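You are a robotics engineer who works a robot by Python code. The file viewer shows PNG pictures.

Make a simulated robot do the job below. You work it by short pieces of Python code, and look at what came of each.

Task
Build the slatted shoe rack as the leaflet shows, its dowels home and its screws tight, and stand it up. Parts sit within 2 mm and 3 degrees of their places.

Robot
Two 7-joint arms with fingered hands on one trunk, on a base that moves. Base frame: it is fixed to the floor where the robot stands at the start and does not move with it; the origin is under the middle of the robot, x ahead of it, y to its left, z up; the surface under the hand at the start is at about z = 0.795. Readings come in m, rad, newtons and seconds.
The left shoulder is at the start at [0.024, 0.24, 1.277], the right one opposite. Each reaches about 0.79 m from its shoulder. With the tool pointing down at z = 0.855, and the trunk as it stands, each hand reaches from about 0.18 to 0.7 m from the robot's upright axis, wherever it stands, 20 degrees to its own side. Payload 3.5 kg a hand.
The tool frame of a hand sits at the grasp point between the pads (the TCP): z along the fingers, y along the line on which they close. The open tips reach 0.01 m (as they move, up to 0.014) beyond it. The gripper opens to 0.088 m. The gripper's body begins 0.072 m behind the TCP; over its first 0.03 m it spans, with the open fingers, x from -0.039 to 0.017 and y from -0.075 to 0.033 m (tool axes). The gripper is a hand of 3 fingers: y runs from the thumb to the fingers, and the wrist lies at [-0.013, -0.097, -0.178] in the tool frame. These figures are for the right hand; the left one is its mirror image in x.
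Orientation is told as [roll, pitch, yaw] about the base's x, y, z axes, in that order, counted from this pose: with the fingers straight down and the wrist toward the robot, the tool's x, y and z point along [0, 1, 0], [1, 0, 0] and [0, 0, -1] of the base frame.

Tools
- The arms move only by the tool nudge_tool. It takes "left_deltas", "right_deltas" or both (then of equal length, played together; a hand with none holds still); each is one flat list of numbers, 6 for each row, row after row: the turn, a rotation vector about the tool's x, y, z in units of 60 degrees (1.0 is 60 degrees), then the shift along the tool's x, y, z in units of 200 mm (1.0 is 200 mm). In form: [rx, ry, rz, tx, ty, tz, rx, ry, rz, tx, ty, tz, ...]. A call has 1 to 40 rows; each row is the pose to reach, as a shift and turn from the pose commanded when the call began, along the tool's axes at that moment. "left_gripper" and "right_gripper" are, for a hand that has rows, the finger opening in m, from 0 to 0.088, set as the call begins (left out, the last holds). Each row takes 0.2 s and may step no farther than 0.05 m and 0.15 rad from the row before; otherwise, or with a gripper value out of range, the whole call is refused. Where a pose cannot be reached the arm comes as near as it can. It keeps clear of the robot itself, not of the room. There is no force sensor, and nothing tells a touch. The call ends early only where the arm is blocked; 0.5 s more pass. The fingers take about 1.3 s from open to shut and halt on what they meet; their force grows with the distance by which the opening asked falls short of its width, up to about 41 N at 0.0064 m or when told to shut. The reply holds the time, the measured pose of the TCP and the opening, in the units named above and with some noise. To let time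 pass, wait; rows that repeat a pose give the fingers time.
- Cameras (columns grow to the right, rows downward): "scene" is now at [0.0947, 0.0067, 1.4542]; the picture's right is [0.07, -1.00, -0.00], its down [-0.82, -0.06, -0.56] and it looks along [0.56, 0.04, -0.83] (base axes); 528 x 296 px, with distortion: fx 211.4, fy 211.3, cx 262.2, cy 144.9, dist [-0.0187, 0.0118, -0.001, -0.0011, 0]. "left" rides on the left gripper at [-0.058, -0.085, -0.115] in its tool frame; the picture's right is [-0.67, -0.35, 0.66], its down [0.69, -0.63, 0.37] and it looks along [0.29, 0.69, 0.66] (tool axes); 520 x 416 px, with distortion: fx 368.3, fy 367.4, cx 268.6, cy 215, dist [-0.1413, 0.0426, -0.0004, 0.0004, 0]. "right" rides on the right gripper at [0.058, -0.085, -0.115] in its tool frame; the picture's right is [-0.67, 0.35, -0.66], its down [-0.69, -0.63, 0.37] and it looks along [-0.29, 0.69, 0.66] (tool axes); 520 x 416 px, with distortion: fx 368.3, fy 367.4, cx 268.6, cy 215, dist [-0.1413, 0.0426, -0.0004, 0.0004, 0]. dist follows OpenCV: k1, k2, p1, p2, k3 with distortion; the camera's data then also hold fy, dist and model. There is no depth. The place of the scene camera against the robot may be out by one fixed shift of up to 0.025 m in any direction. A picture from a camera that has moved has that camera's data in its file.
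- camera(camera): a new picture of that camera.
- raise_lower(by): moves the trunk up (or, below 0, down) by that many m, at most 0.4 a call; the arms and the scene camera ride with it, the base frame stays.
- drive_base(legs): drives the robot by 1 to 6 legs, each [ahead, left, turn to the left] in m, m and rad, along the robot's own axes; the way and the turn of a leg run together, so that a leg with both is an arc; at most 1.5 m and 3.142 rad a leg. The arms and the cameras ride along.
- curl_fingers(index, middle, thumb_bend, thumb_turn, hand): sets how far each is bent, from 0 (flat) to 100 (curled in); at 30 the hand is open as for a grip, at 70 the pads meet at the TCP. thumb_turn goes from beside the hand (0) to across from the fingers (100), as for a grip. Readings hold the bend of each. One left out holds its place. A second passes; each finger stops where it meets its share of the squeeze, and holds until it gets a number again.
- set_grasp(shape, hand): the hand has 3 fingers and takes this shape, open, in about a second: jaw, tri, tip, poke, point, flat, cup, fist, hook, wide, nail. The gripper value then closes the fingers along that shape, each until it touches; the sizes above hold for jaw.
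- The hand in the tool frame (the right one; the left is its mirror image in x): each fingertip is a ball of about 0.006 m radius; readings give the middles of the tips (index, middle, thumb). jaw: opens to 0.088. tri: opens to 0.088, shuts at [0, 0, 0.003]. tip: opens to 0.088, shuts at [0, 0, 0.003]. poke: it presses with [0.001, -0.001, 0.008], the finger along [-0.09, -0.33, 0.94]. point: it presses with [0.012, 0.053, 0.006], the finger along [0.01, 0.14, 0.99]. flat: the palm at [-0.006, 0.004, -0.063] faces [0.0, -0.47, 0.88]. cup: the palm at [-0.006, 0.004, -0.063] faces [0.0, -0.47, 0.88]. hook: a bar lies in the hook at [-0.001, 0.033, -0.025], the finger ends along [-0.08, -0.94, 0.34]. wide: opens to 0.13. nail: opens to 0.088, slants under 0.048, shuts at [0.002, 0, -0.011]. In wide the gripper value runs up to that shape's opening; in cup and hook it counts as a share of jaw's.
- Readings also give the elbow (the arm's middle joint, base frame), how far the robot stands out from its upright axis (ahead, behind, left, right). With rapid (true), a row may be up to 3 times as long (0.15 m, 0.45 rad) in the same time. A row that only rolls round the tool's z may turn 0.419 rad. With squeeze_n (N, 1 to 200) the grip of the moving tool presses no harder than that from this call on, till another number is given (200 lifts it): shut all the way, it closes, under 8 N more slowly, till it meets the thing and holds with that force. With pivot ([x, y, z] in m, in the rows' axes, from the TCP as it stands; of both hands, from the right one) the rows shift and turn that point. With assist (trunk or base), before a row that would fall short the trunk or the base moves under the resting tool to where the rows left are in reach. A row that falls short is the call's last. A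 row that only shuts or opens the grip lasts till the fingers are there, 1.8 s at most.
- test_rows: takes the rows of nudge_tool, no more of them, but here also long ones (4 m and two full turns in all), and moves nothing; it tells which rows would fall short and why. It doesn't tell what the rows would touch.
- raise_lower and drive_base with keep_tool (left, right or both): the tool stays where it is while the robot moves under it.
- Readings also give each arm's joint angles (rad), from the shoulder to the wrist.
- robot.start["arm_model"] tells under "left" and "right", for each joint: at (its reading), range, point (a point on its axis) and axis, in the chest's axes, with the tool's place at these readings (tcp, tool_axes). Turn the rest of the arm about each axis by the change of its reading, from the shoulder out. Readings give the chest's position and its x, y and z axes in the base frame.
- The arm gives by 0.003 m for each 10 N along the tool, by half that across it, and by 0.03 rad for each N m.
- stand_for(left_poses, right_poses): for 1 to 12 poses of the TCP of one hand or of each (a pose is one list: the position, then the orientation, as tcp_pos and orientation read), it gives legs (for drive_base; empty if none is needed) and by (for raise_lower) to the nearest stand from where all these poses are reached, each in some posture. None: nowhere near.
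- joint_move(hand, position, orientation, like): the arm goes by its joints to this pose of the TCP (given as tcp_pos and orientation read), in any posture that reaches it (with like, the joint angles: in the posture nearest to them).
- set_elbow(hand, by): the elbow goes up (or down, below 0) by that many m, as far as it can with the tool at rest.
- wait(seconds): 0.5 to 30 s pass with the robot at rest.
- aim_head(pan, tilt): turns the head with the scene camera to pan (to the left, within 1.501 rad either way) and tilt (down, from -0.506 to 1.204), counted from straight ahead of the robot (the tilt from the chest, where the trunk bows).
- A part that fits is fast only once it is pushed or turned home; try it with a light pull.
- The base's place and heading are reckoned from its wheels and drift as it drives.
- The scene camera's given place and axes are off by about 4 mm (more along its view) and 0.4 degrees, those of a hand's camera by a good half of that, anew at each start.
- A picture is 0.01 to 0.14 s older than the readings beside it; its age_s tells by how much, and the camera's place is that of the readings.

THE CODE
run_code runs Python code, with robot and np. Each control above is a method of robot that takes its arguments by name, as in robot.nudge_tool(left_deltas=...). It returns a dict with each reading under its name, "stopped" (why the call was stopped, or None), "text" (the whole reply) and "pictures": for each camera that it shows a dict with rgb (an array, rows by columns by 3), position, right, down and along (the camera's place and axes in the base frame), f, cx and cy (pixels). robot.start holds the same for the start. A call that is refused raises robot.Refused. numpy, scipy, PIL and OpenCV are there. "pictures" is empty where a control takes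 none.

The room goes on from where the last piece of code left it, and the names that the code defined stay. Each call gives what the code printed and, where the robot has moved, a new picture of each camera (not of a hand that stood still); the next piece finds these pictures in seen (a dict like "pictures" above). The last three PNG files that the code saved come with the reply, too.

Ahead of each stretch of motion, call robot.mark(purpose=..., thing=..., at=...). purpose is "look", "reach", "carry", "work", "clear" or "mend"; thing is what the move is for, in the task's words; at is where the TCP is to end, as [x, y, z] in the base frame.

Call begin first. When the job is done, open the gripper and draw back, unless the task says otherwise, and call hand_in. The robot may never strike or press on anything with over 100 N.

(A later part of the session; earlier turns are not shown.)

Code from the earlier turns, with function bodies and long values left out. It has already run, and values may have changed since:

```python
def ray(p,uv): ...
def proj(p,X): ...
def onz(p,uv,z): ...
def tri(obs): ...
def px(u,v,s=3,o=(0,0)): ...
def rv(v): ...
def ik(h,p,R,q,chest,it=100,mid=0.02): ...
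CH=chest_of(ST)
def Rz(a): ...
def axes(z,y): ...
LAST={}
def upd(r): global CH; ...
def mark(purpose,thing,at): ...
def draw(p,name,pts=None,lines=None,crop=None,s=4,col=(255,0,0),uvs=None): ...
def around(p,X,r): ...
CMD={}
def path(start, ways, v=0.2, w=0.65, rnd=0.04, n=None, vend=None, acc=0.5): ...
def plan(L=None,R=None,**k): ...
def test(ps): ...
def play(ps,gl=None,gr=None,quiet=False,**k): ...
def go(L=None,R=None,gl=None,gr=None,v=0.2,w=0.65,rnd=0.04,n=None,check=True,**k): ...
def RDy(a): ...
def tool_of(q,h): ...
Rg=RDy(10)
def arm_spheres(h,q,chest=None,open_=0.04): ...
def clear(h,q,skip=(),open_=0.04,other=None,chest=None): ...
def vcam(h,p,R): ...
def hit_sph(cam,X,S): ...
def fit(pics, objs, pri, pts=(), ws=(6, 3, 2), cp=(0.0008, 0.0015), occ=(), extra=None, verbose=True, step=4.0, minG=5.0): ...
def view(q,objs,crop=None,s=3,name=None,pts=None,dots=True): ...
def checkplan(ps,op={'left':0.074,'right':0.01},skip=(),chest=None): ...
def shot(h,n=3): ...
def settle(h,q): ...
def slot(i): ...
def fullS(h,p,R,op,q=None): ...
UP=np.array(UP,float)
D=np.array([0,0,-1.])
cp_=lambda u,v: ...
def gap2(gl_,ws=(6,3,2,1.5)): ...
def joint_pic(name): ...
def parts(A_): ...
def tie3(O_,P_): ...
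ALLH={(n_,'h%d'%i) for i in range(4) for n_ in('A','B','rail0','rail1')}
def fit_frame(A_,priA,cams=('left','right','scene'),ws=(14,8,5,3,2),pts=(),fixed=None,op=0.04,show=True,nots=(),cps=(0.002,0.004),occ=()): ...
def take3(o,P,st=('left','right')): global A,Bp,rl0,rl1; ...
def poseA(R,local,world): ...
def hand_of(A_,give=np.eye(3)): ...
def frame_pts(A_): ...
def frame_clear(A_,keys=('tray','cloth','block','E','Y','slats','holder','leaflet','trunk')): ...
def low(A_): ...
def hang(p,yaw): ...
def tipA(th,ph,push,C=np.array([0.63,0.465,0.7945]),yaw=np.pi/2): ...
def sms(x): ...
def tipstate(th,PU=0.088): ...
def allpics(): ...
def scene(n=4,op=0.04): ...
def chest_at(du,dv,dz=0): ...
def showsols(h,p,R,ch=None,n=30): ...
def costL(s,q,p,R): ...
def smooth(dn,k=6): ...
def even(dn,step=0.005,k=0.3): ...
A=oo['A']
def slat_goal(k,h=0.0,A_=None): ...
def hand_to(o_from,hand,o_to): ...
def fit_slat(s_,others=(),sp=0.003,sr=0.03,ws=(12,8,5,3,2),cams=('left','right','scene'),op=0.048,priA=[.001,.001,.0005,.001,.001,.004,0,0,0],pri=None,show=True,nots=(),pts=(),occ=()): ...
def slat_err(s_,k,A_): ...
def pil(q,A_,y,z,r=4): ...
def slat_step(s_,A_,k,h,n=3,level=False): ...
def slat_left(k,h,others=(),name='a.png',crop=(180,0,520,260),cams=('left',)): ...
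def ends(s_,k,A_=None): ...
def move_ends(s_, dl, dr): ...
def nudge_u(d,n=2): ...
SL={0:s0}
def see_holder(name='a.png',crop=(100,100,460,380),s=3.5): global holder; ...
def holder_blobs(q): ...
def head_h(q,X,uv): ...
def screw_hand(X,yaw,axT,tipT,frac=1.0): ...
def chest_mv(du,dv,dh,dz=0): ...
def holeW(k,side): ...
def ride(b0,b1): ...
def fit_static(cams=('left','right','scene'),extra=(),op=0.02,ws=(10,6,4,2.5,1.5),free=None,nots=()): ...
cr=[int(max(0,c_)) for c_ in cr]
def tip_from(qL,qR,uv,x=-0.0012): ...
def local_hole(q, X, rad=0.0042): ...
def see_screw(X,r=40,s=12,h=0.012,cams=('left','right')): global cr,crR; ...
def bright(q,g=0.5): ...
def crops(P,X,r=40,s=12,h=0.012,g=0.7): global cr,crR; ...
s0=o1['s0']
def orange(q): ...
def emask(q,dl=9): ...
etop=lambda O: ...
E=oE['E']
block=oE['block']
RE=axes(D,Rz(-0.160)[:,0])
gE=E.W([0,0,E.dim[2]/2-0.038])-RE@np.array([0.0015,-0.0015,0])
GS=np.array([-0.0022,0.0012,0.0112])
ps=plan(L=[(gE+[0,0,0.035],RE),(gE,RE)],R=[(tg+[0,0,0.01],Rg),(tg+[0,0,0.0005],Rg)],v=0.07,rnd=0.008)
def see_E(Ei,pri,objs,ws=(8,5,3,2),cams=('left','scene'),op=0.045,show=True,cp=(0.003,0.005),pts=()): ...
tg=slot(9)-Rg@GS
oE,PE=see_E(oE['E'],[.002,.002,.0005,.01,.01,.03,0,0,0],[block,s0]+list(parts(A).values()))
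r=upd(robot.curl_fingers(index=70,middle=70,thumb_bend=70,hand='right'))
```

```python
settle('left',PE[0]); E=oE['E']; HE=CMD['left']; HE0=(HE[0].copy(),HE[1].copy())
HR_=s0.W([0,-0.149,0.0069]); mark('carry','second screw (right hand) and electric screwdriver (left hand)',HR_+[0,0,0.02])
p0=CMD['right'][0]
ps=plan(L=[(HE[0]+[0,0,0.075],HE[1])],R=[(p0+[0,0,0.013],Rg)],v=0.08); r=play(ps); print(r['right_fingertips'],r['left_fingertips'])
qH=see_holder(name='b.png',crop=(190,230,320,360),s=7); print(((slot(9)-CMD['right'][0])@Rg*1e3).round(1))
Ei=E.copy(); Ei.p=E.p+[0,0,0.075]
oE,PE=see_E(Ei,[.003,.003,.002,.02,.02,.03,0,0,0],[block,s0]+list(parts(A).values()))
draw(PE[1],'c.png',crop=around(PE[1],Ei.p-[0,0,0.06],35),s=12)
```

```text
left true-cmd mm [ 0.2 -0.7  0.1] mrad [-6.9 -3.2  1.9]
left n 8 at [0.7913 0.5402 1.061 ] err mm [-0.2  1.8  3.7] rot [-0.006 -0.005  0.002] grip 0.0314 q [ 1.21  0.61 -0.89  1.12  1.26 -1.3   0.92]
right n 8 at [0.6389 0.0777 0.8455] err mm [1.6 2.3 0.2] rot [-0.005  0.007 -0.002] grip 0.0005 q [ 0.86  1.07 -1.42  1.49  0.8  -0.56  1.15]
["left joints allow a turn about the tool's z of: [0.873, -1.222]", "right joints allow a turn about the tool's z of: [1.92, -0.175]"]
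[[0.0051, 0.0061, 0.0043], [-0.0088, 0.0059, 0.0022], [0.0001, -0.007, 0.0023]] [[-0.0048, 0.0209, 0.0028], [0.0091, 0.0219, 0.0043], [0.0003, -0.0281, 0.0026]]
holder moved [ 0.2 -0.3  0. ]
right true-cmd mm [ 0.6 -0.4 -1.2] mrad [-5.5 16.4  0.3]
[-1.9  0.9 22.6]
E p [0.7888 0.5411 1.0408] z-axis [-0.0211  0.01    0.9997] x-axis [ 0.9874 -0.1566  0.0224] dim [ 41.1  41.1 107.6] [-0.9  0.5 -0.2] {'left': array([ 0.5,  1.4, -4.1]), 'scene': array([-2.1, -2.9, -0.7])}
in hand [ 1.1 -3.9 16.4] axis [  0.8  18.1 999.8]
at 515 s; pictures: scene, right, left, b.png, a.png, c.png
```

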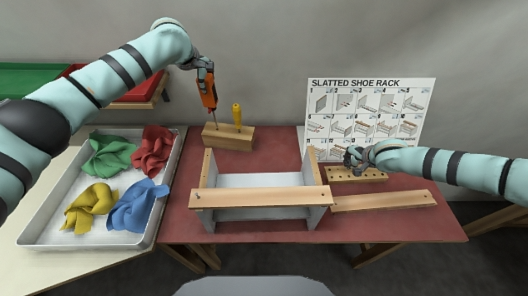

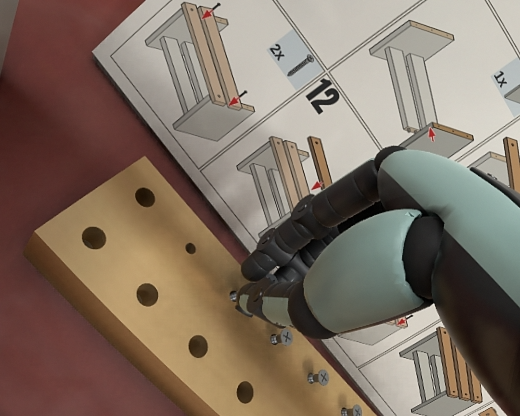

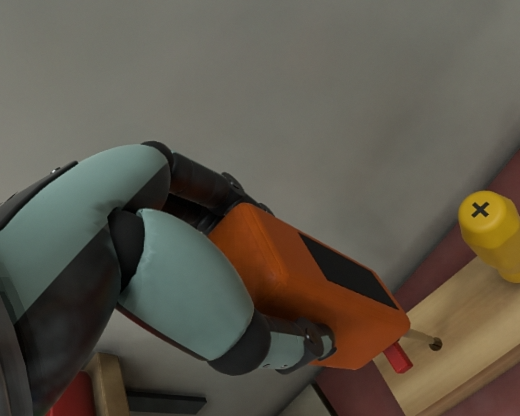

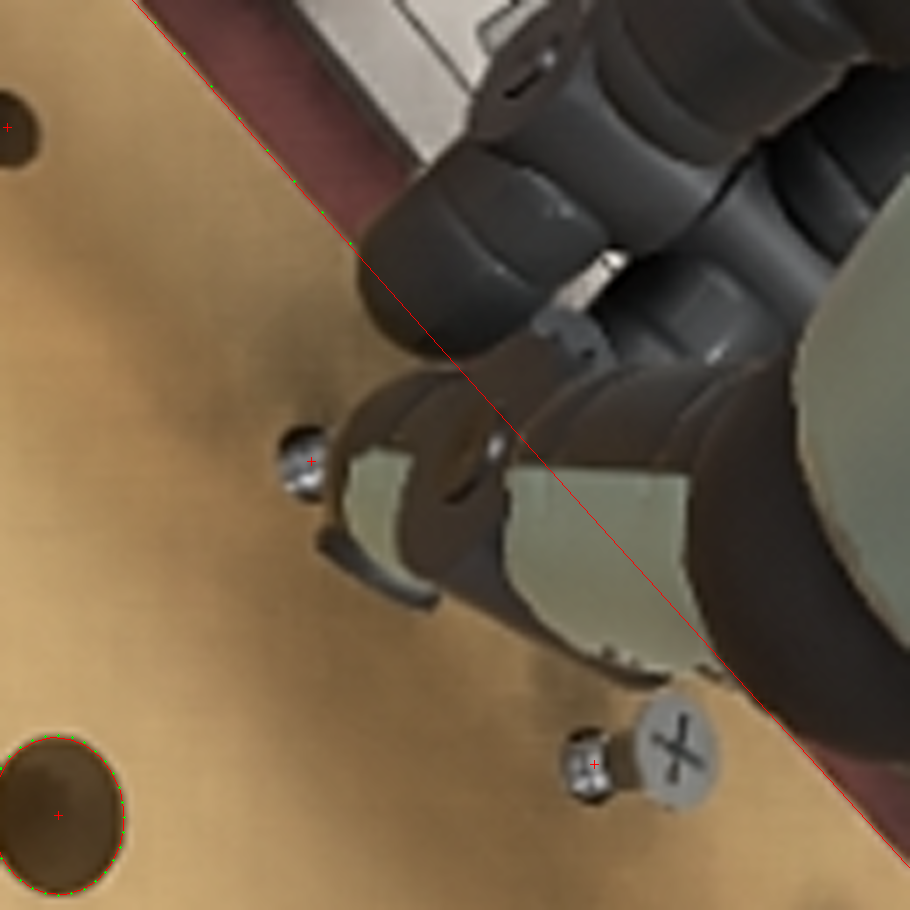

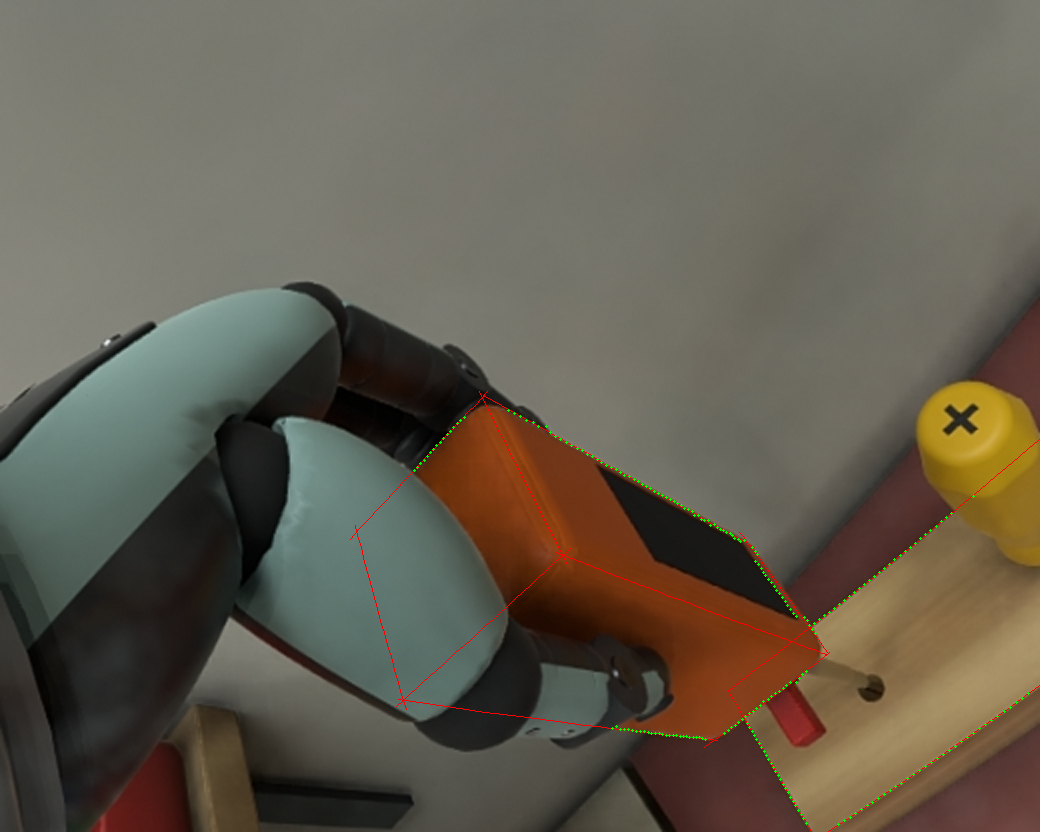

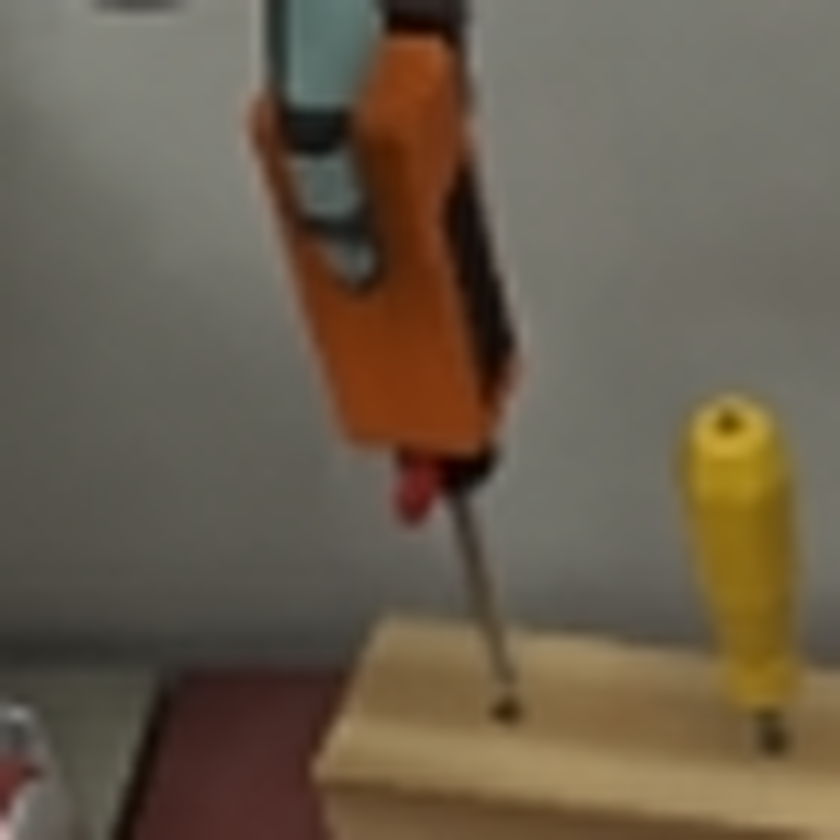

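```python
E=oE['E']; settle('left',PE[0]); t=tool_of(PE[0],'left'); relE=((E.p-t[0])@t[1],t[1].T@E.R)
print(tri([(PE[0],px(868,684,s=2)),(PE[1],px(509,683,s=12,o=[int(max(0,c_)) for c_ in around(PE[1],Ei.p-[0,0,0.06],35)][:2]))]),E.W([0,0,-0.163]))
ZT=0.163
def E_hand(tip,yaw,axis=UP):
    # left tool pose that puts the bit's tip at `tip`, with the driver along `axis`
    R=RDy(yaw); a=(R@relE[1])[:,2]; w=np.cross(a,axis); R=rv(w/max(1e-9,np.linalg.norm(w))*np.arccos(np.clip(a@axis,-1,1)))@R
    return np.array(tip)-R@(relE[0]-relE[1][:,2]*ZT),R
def E_at(p,R): k=E.copy(); k.p=p+R@relE[0]; k.R=R@relE[1]; return k
tipS=np.array([-0.002,0.0015,0.029]); RS=RDy(15); hovR=HR_+[0,0,0.012]-RS@tipS
for tp,yaw in(([0.51,0.37,1.02],-60),([0.53,0.35,1.02],-60),([0.55,0.36,1.02],-75)):
    wl=E_hand(tp,yaw); vc=vcam('left',*wl); qr,_=ik('right',hovR,RS,np.array([1.2,1.0,-1.4,2.3,1.2,-1.6,2.0]),CH,60); ql,_=ik('left',*wl,np.array([1.5,0.6,-1.1,1.9,1.7,-1.3,0.6]),CH,60)
    SR=fullS('right',hovR,RS,0.0,qr); print(proj(vc,[HR_]).round(),hit_sph(vc['position'],np.array([HR_,HR_+[0,0,0.012]]),SR),clear('left',ql,other=arm_spheres('right',qr,open_=0.0),skip=('E',)),ql.round(2),qr.round(2))
```

```text
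left true-cmd mm [ 1.   1.2 -0. ] mrad [-7.9 -3.1  1.5]
(array([0.7888, 0.5369, 0.8802]), [0.0008, 0.0008]) [0.7922 0.5395 0.8779]
[[464. 184.]] [False False] (0.059, 'trunk') [ 1.57  0.8  -1.09  2.04  1.81 -1.37  0.98] [ 0.04 -0.37 -0.02  2.48  0.72 -2.37  0.43]
[[491. 196.]] [False  True] (0.055, 'trunk') [ 1.58  0.72 -1.1   1.93  1.81 -1.37  0.94] [ 0.04 -0.37 -0.02  2.48  0.72 -2.37  0.43]
[[465. 177.]] [False  True] (0.055, 'trunk') [ 1.52  0.72 -1.05  1.79  1.99 -1.35  0.48] [ 0.04 -0.37 -0.02  2.48  0.72 -2.37  0.43]
at 515 s; pictures: none, as the robot has not moved
```

```python
p0=CMD['right'][0]; pl,Rl=CMD['left']
wl=E_hand([0.51,0.37,1.02],-60)
WL=[(pl+[-0.03,-0.005,0.09],Rl),(np.array([0.66,0.47,1.205]),RDy(-35)),wl]
for yaw in(45,60,75):
    RS=RDy(yaw); hovR=HR_+[0,0,0.012]-RS@tipS
    WR=[(p0+[0,0,0.06],Rg),(np.array([0.59,0.11,1.0]),RDy(10+0.35*(yaw-10))),(hovR+[0.015,-0.02,0.025],RS),(hovR,RS)]
    ps=plan(L=WL,R=WR,v=0.17,rnd=0.05); checkplan(ps,op={'left':0.04,'right':0.0},skip=('E',))
    print(hit_sph(vcam('left',*wl)['position'],np.array([HR_,HR_+[0,0,0.012]]),fullS('right',hovR,RS,0.0)))
print([np.round(E_at(*a).W([0,0,-ZT]),3) for a in ps['left']])
```

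```text
left ik err 0.0001 max dq [0.03 0.04 0.02 0.1  0.07 0.09 0.06] end [ 1.37  0.67 -0.85  2.03  1.82 -1.67  1.05] [(53, 'tr'), (54, 'tr'), (56, 'tr'), (58, 'tr'), (59, 'tr'), (60, 'tr'), (61, 'tr'), (62, 'tr'), (61, 'tr'), (61, 'tr'), (60, 'tr'), (58, 'tr'), (56, 'tr'), (55, 'tr'), (54, 'tr')]
right ik err 0.0001 max dq [0.05 0.06 0.01 0.1  0.07 0.04 0.07] end [ 1.12  1.39 -1.45  2.45  1.   -0.88  1.07] [(3, 'ho'), (19, 'ho'), (45, 'ho'), (72, 'ho'), (97, 's0'), (103, 'tr'), (98, 'B'), (88, 'B'), (77, 'B'), (63, 's0'), (51, 's0'), (52, 's0'), (46, 's0'), (35, 's0'), (31, 's0')]
every row is in reach
[False  True]
left ik err 0.0001 max dq [0.03 0.04 0.02 0.1  0.07 0.09 0.06] end [ 1.37  0.67 -0.85  2.03  1.82 -1.67  1.05] [(53, 'tr'), (54, 'tr'), (56, 'tr'), (58, 'tr'), (59, 'tr'), (60, 'tr'), (61, 'tr'), (62, 'tr'), (61, 'tr'), (61, 'tr'), (60, 'tr'), (58, 'tr'), (56, 'tr'), (55, 'tr'), (54, 'tr')]
right ik err 0.0002 max dq [0.06 0.07 0.02 0.09 0.11 0.04 0.1 ] end [ 1.22  1.41 -1.55  2.37  1.24 -0.66  0.55] [(3, 'ho'), (19, 'ho'), (44, 'ho'), (72, 'ho'), (97, 'ho'), (103, 'tr'), (98, 'B'), (88, 'B'), (77, 'B'), (62, 's0'), (50, 's0'), (52, 's0'), (46, 's0'), (35, 's0'), (31, 's0')]
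every row is in reach
[ True  True]
left ik err 0.0001 max dq [0.03 0.04 0.02 0.1  0.07 0.09 0.06] end [ 1.37  0.67 -0.85  2.03  1.82 -1.67  1.05] [(53, 'tr'), (54, 'tr'), (56, 'tr'), (58, 'tr'), (59, 'tr'), (60, 'tr'), (61, 'tr'), (62, 'tr'), (61, 'tr'), (61, 'tr'), (60, 'tr'), (58, 'tr'), (56, 'tr'), (55, 'tr'), (54, 'tr')]
right ik err 0.0001 max dq [0.08 0.07 0.05 0.1  0.14 0.04 0.19] end [ 1.31  1.39 -1.63  2.28  1.67 -0.59 -0.08] [(4, 'ho'), (23, 'ho'), (52, 'ho'), (81, 'ho'), (102, 'tr'), (101, 'B'), (93, 'B'), (84, 'B'), (74, 'B'), (59, 's0'), (50, 's0'), (52, 's0'), (48, 's0'), (35, 's0'), (31, 's0')]
every row is in reach
[ True  True]
[array([0.79 , 0.541, 0.884]), array([0.784, 0.54 , 0.902]), array([0.774, 0.538, 0.931]), array([0.759, 0.532, 0.958]), array([0.74 , 0.522, 0.979]), array([0.716, 0.507, 0.994]), array([0.69 , 0.491, 1.008]), array([0.665, 0.474, 1.018]), array([0.638, 0.457, 1.023]), array([0.611, 0.439, 1.024]), array([0.584, 0.42 , 1.023]), array([0.557, 0.402, 1.022]), array([0.531, 0.384, 1.021]), array([0.515, 0.374, 1.02 ]), array([0.51, 0.37, 1.02])]
at 515 s; pictures: scene
```

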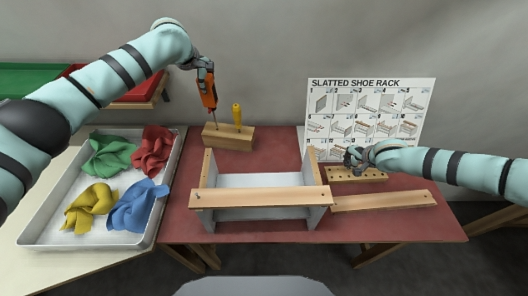

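```python
yaw=55; RS=RDy(yaw); hovR=HR_+[0,0,0.008]-RS@tipS
WR=[(p0+[0,0,0.07],Rg),(np.array([0.59,0.11,1.0]),RDy(10+0.35*(yaw-10))),(hovR+[0.015,-0.02,0.03],RS),(hovR,RS)]
ps=plan(L=WL,R=WR,v=0.16,rnd=0.05); print(test(ps).split('\n')[0])
r=play(ps); print(r['right_fingertips'])
E=E_at(*CMD['left'])
def fit_all2(op=0.02,ws=(8,5,3,2,1.5),cams=('left','right','scene'),sfree=None,extra=(),verbose=True):
    # frame fixed; driver (and one slat) free; settles both hands
    global E,relE
    qs=[]
    for c in cams:
        q=scene(4,op) if c=='scene' else shot(c,3)
        if c!='scene': q['cp']=(0.003,0.005)
        q['not']=ALLH; qs.append(emask(q))
    Ei=E_at(*CMD['left']); pri={'E':[.004,.004,.004,.02,.02,.03,0,0,0]}
    if sfree is not None: pri[SL[sfree].name]=[.002,.002,.0003,.001,.001,.01,0,0,0]
    o,P=fit(qs,[Ei]+list(parts(A).values())+list(SL.values())+list(extra),pri,ws=ws,minG=3,step=3,verbose=False)
    E=o['E']
    for q in P:
        if q['cam']!='scene': t=settle(q['cam'],q)
        if q['cam']=='left': relE=((E.p-CMD['left'][0])@CMD['left'][1],CMD['left'][1].T@E.R); print('E in hand',((E.p-t[0])@t[1]*1e3).round(1),(-E.R[:,2]@t[1]*1e3).round(1),'axis',(E.R[:,2]*1e3).round(1),'tip',E.W([0,0,-ZT]))
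    if sfree is not None: SL[sfree]=o[SL[sfree].name]; slat_err(SL[sfree],sfree,A)
    return o,P
o,P=fit_all2(sfree=0)
HR_=SL[0].W([0,-0.149,0.0069]); crops(P,HR_); view(P[0],o,s=2,name='c.png')
```

```text
every row is in reach
left n 16 at [0.5081 0.3662 1.2037] err mm [-3.   0.3  4.4] rot [-0.01  -0.005  0.002] grip 0.033 q [ 1.4   0.69 -0.86  2.05  1.82 -1.64  1.05]
right n 16 at [0.4678 0.2273 1.0189] err mm [3.1 1.2 3. ] rot [ 0.001  0.009 -0.003] grip 0.0005 q [ 1.17  1.39 -1.48  2.39  1.18 -0.74  0.73]
["left joints allow a turn about the tool's z of: [1.571, -2.094]", "right joints allow a turn about the tool's z of: [0.524, -0.175]"]
[[0.0051, 0.0061, 0.0043], [-0.0088, 0.0059, 0.0022], [0.0, -0.0069, 0.0019]]
left true-cmd mm [-5.  -0.9  4.5] mrad [-14.8 -13.    2.1]
E in hand [ 1.  -3.8 18.1] [-31.    3.7 999.5] axis [ 21.7  18.3 999.6] tip [0.5016 0.3658 1.0228]
right true-cmd mm [ 2.  -0.1  2.8] mrad [ 3.4  9.8 -3.5]
left hole [1.07 0.19 0.53] right hole [-0.94  0.14  0.93] rot [-1.4 -0.3 -6.7]
at 519 s; pictures: scene, right, left, a.png, b.png, c.png
```

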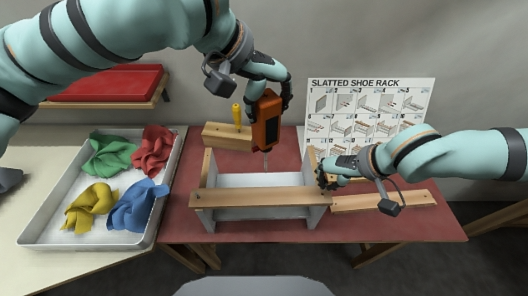

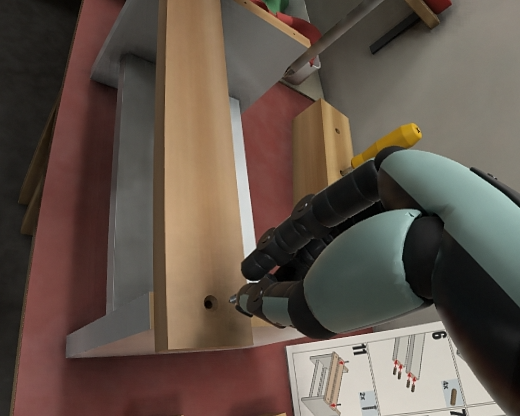

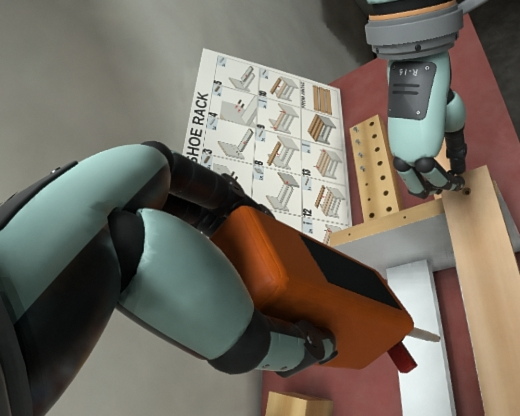

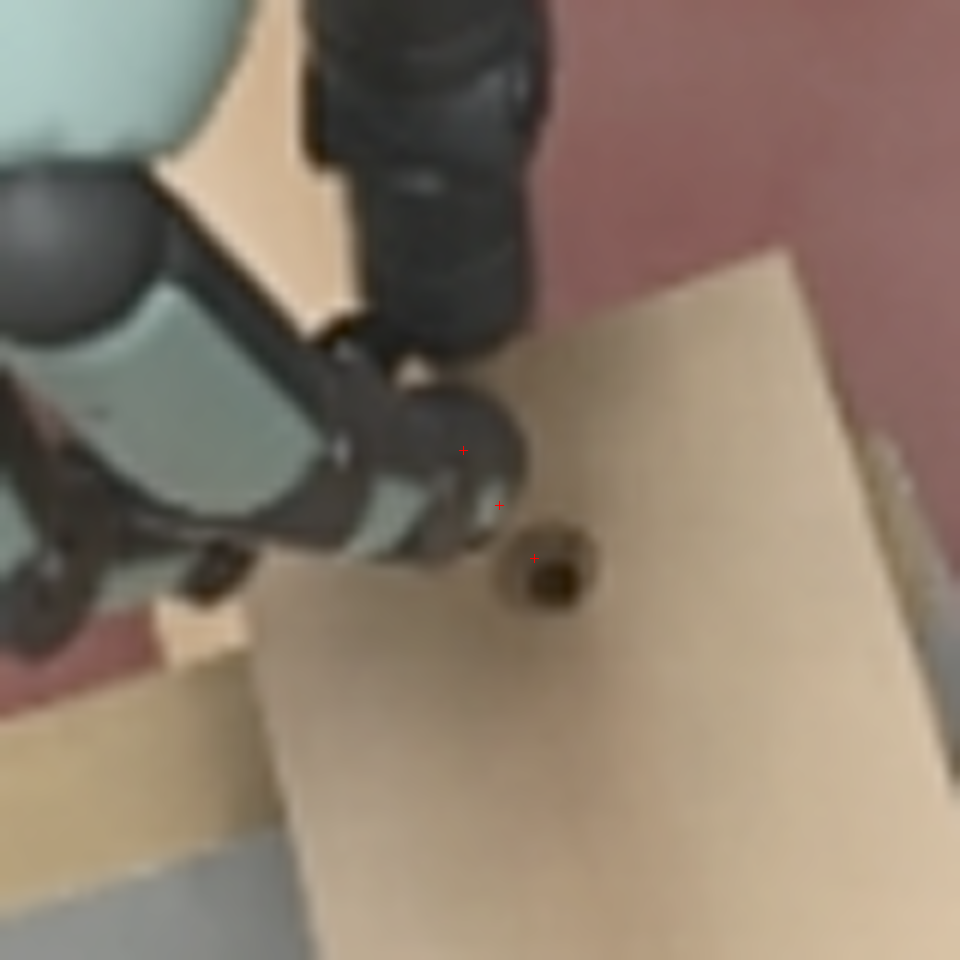

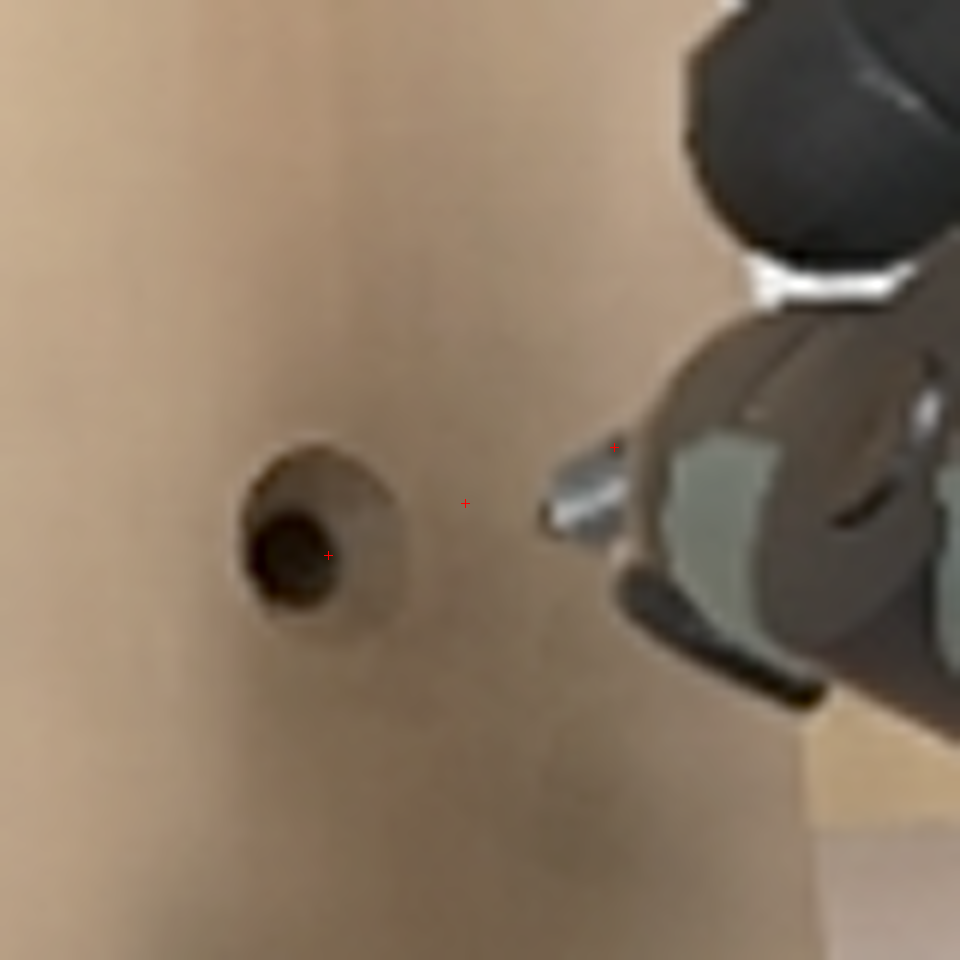

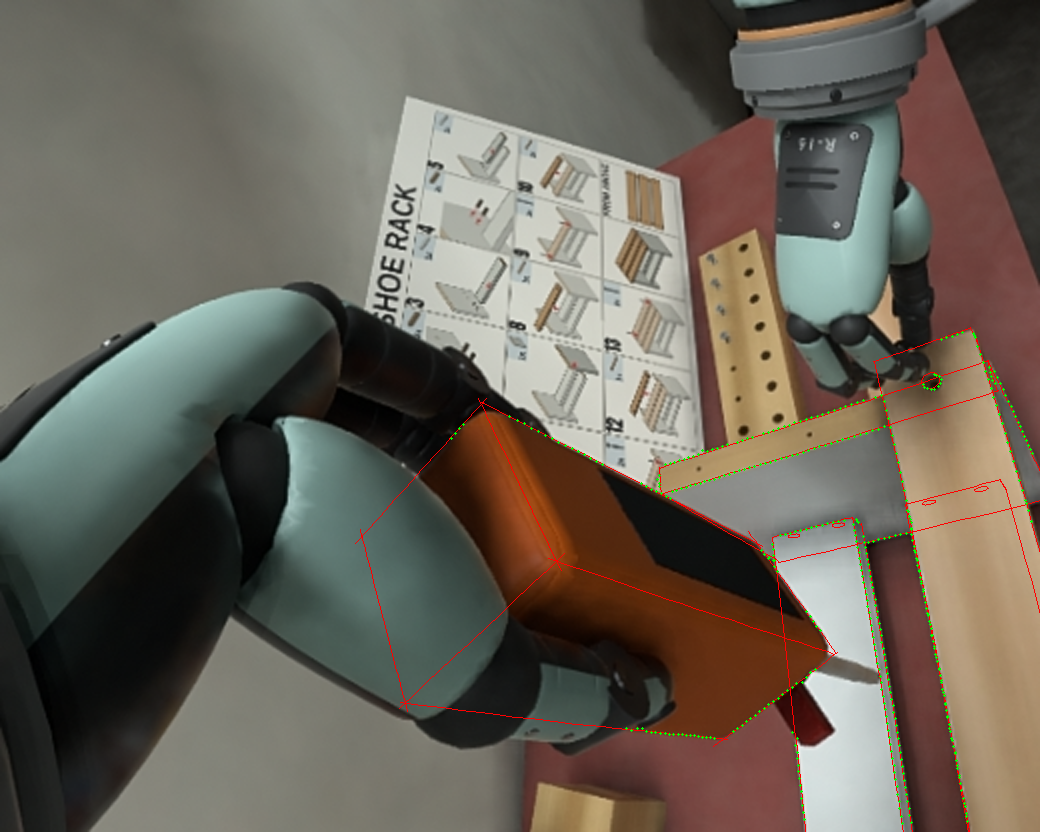

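```python
tR=tool_of(P[1],'right'); HRl=local_hole(P[1],HR_); print((HRl-HR_)*1e3,(local_hole(P[0],HR_)-HR_)*1e3)
d=ray(P[1],px(535,522,s=12,o=crR[:2]))[0]
for t in np.arange(0.166,0.184,0.002):
    X=P[1]['position']+t*d; L_=(X-tR[0])@tR[1]; print('  ',(L_*1e3).round(1),round(np.linalg.norm(L_-[-0.002,0.0015,-0.002])*1e3,1),((X-HRl)*1e3).round(1),((proj(P[0],X)[0]-cr[:2]+.5)*12).round(),proj(P[2],X)[0].round(1))
qs=scene(16,0.0); 
for a_ in('position','right','down','along'): qs[a_]=P[2][a_]
draw(bright(qs,0.8),'a.png',crop=around(qs,HR_+[0,0,0.02],14),s=32,pts=[HRl,HRl+[0,0,0.01],HRl+[0,0,0.02]]); print(around(qs,HR_+[0,0,0.02],14))
draw(bright(P[1],0.7),'b.png',crop=(270,0,400,100),s=8,lines=[[E.W([0,0,-ZT]),E.W([0,0,-0.07])]])
```

```text
[0.0099 0.3574 0.    ] [-0.4877  0.8977  0.    ]
   [ 1.1 -5.3 18.9] 22.2 [-4.  -3.4 20.2] [507. 399.] [326.6 191.2]
   [ 0.4 -4.3 20.5] 23.4 [-2.9 -3.  18.6] [499. 417.] [326.1 191. ]
   [-0.3 -3.3 22.1] 24.7 [-1.7 -2.6 17. ] [491. 435.] [325.7 190.9]
   [-1.  -2.3 23.7] 26.0 [-0.6 -2.2 15.4] [483. 453.] [325.3 190.8]
   [-1.7 -1.4 25.3] 27.4 [ 0.6 -1.9 13.8] [475. 471.] [324.8 190.7]
   [-2.5 -0.4 26.9] 28.9 [ 1.7 -1.5 12.2] [468. 489.] [324.4 190.5]
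   [-3.2  0.6 28.5] 30.5 [ 2.8 -1.1 10.6] [460. 506.] [324.  190.4]
   [-3.9  1.6 30.1] 32.1 [ 4.  -0.7  9. ] [452. 524.] [323.6 190.3]
   [-4.6  2.6 31.6] 33.8 [ 5.1 -0.3  7.4] [445. 541.] [323.2 190.2]
[np.float64(310.88817373807177), np.float64(175.6545809749009), np.float64(338.88817373807177), np.float64(203.6545809749009)]
at 519 s; pictures: a.png, b.png
```

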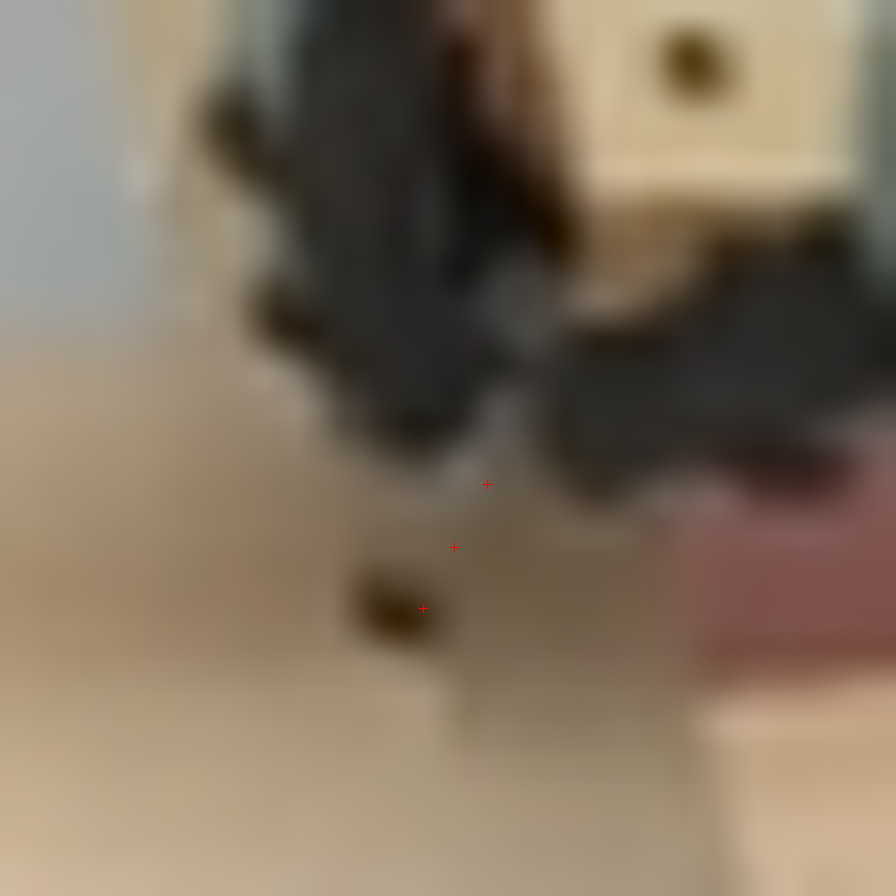

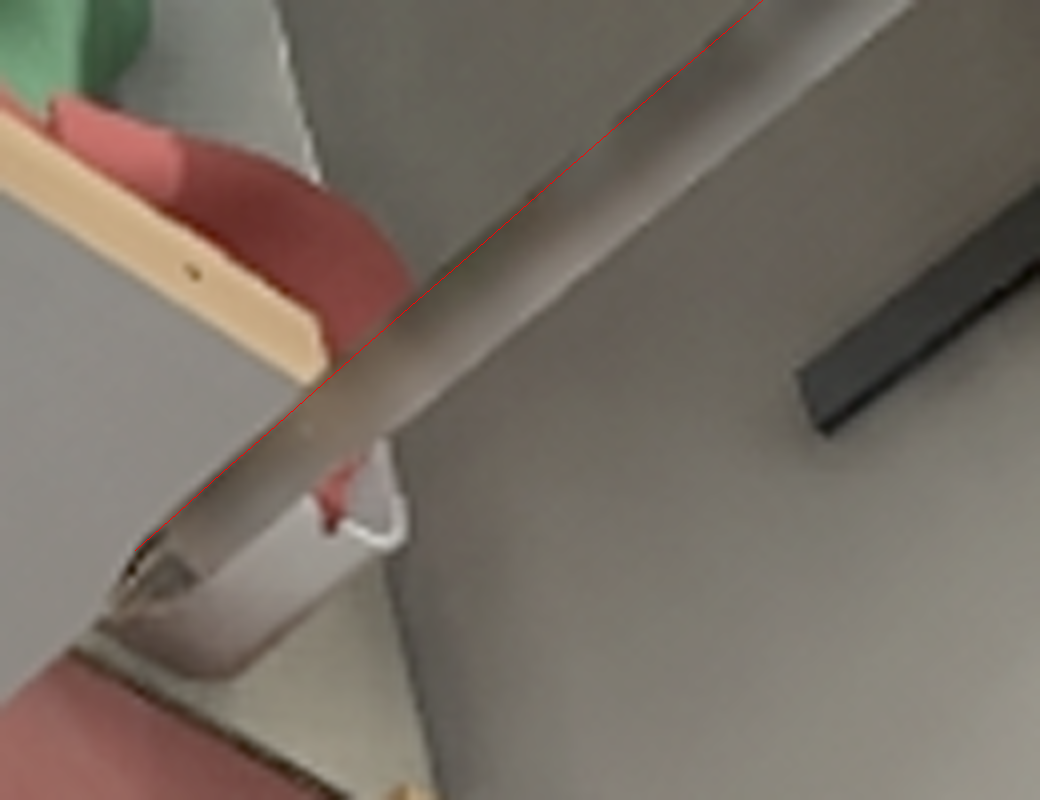

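```python
def tipR(q,uv,L=0.0295):
    t=tool_of(q,'right'); d=ray(q,uv)[0]; ts=np.arange(0.16,0.2,0.0002); X=q['position']+np.outer(ts,d); L_=(X-t[0])@t[1]
    i=np.argmin(np.abs(np.linalg.norm(L_-[-0.002,0.0015,-0.002],axis=1)-L)); return X[i],L_[i]
tip,tl=tipR(P[1],px(535,522,s=12,o=crR[:2])); print((tip-HRl)*1e3,tl*1e3)
p0,R0=CMD['right']; d=HRl-tip
go(R=[(p0+[d[0],d[1],-0.004],R0),(p0+d+[0,0,0.002],R0)],v=0.04,rnd=0.004)
P=see_screw(HRl,cams=('left','right')); crops(P,HRl,r=30,s=16,h=0.005)
```

```text
[ 2.15   -1.2969 11.5603] [-2.7521  0.013  27.5153]
right n 4 at [0.4641 0.2299 1.0098] err mm [-0.3  2.6  0.7] rot [ 0.001  0.009 -0.003] grip 0.0005 q [ 1.14  1.37 -1.48  2.39  1.13 -0.75  0.76]
["right joints allow a turn about the tool's z of: [0.524, -0.175]"]
left true-cmd mm [-0.   1.   0.4] mrad [-16.9 -13.    2.5]
right true-cmd mm [-0.7  0.2 -0. ] mrad [ 6.2 10.7 -2.3]
at 520 s; pictures: scene, right, a.png, b.png
```

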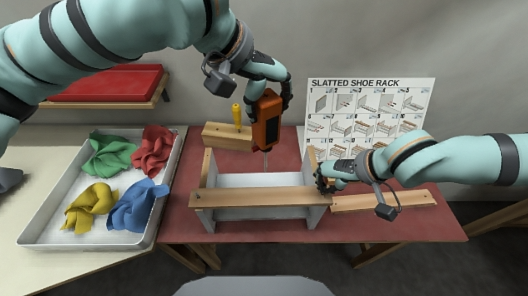

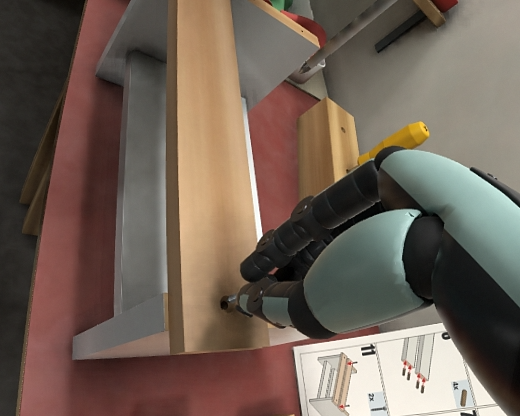

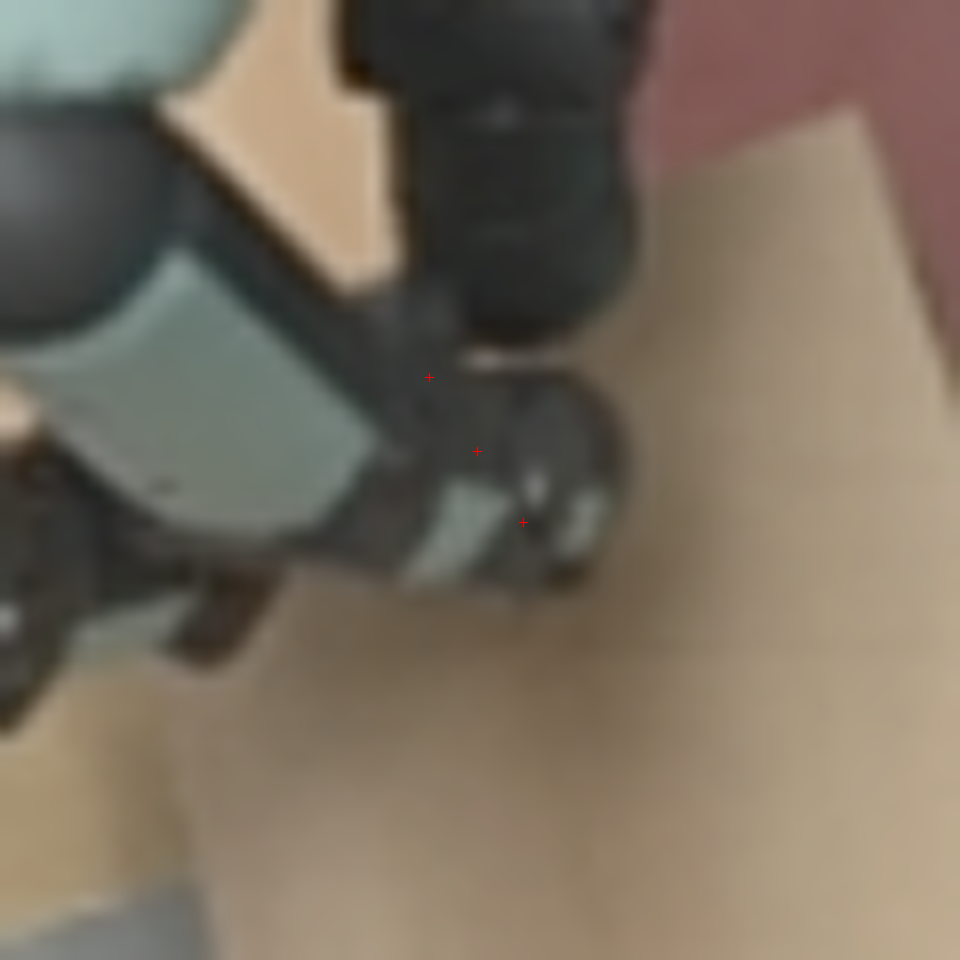

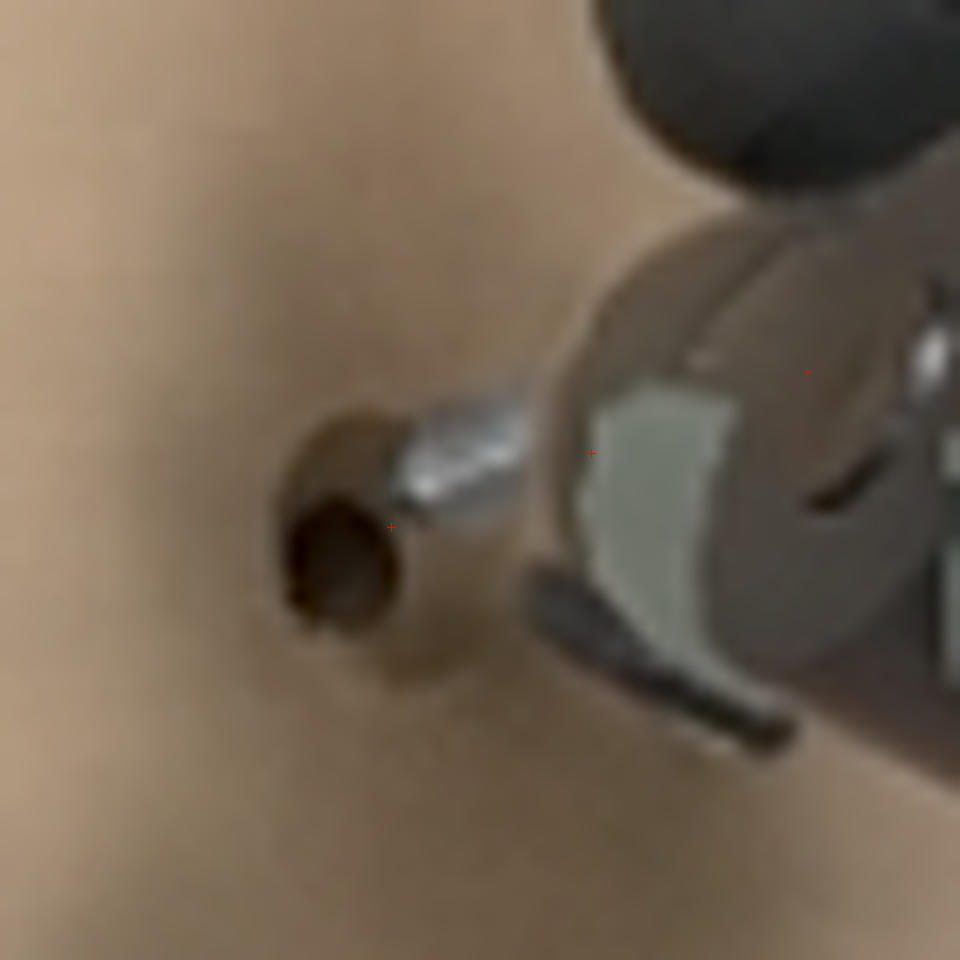

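```python
tip,tl=tipR(P[1],px(388,502,s=16,o=crR[:2])); hc=onz(P[1],px(388,542,s=16,o=crR[:2]),HRl[2]).ravel(); print((tip-hc)*1e3,tl*1e3,(hc-HRl)*1e3)
p0,R0=CMD['right']; d=hc-tip
go(R=[(p0+[d[0],d[1],-0.001],R0),(p0+[d[0],d[1],-0.010],R0)],v=0.025,rnd=0.001)
P=see_screw(HRl,cams=('left','right')); crops(P,HRl,r=30,s=16,h=0.005); print((CMD['right'][0]-HRl)*1e3)
```

```text
[-1.3859  0.6757  2.1024] [-2.0532 -0.4904 27.3857] [-0.1736 -0.4539  0.    ]
right n 5 at [0.4649 0.2289 0.9993] err mm [-0.3  2.1  0.2] rot [ 0.001  0.009 -0.003] grip 0.0005 q [ 1.11  1.36 -1.48  2.37  1.1  -0.74  0.75]
["right joints allow a turn about the tool's z of: [1.396, -0.175]"]
left true-cmd mm [ 0.  -0.2 -0.5] mrad [-16.9 -13.4   2.1]
right true-cmd mm [-0.7  0.5  1. ] mrad [ 3.  10.3 -3.3]
[-1.9391  1.4192 20.4719]
at 522 s; pictures: scene, right, a.png, b.png
```

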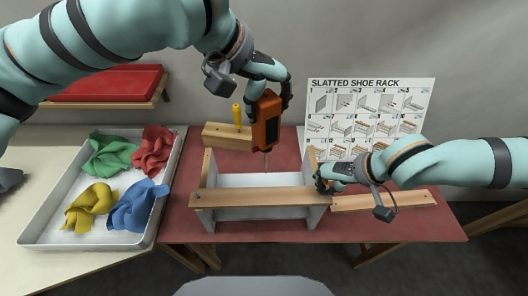

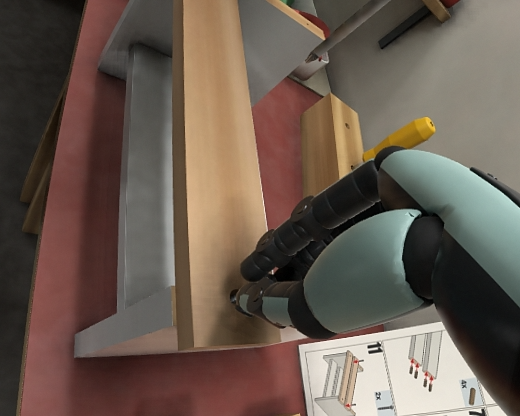

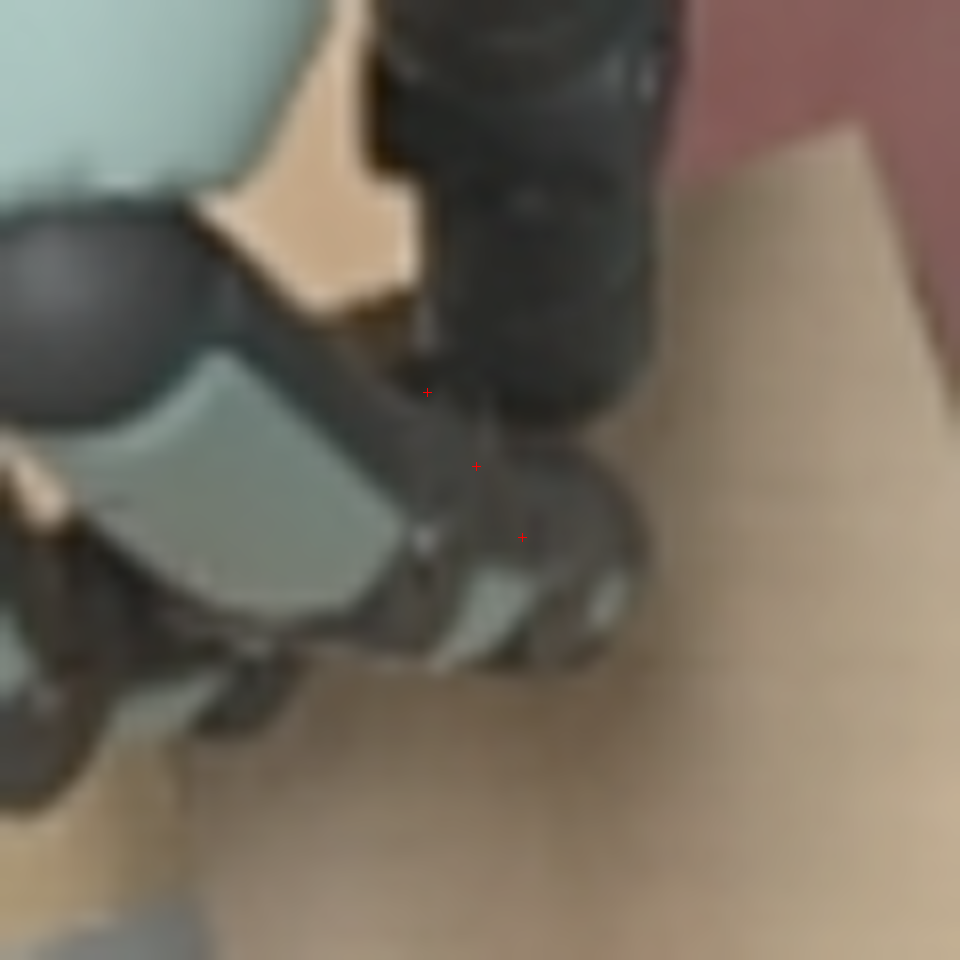

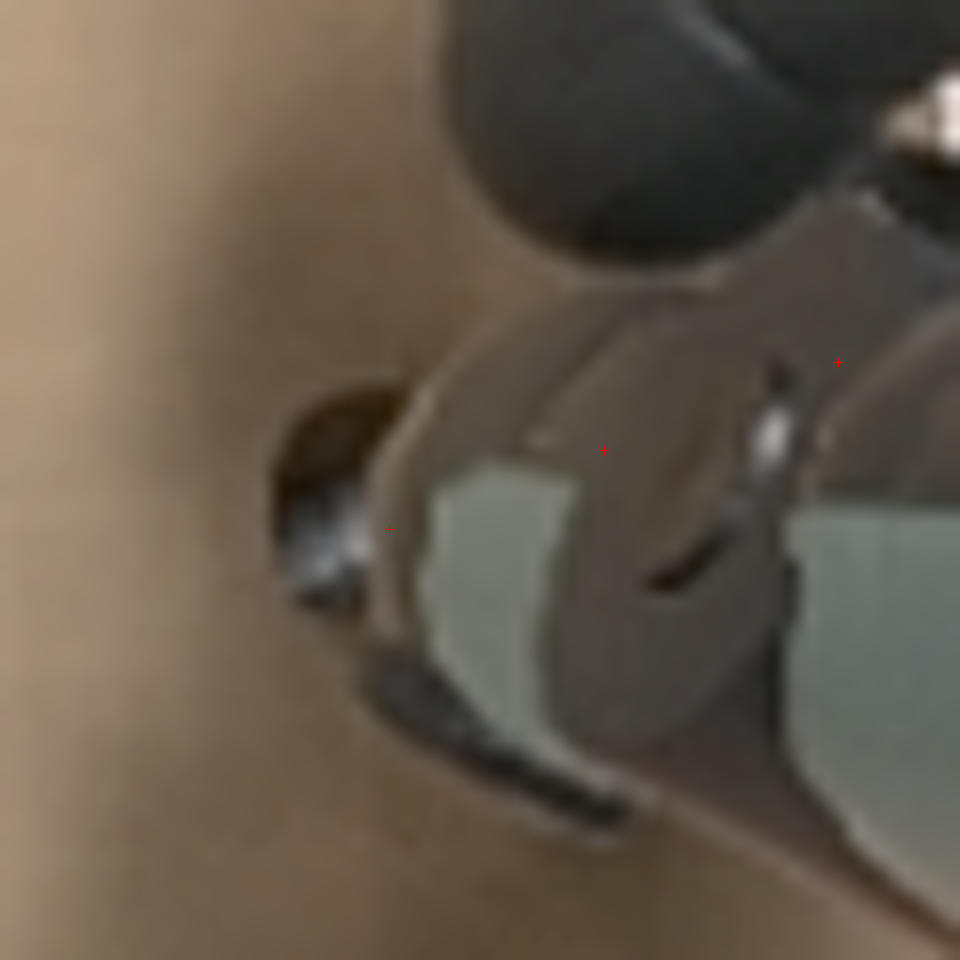

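```python
p0,R0=CMD['right']
go(R=[(p0+[0,0,-0.0055],R0)],v=0.03,quiet=True)
mark('clear','screw',p0+[0,-0.05,0.03])
r=play({'right':[CMD['right']]},gr=0.022); print(r['right_fingertips'])
o,P=fit_all2(sfree=0); crops(P,HRl,r=30,s=16,h=0.008)
```

```text
["right joints allow a turn about the tool's z of: [1.396, -0.175]"]
right n 1 at [0.4661 0.2296 0.9933] err mm [ 1.6  2.4 -1.2] rot [ 0.001  0.009 -0.003] grip 0.0227 q [ 1.09  1.35 -1.48  2.36  1.07 -0.74  0.76]
["right joints allow a turn about the tool's z of: [1.396, -0.175]"]
[[0.0053, 0.0172, 0.0027], [-0.0083, 0.0167, 0.0033], [0.0003, -0.0173, 0.0012]]
left true-cmd mm [-0.2 -1.   0.3] mrad [-14.6 -13.6   2.5]
E in hand [ 1.3 -3.5 18.9] [-18.3  -2.2 999.8] axis [ 13.1   6.6 999.9] tip [0.5032 0.3674 1.0222]
right true-cmd mm [ 0.3  0.2 -0.7] mrad [ 3.  10.1 -3.4]
left hole [ 0.76 -0.02  1.01] right hole [-1.05 -0.06  1.2 ] rot [-0.6 -1.1 -6.1]
at 525 s; pictures: scene, right, a.png, b.png
```

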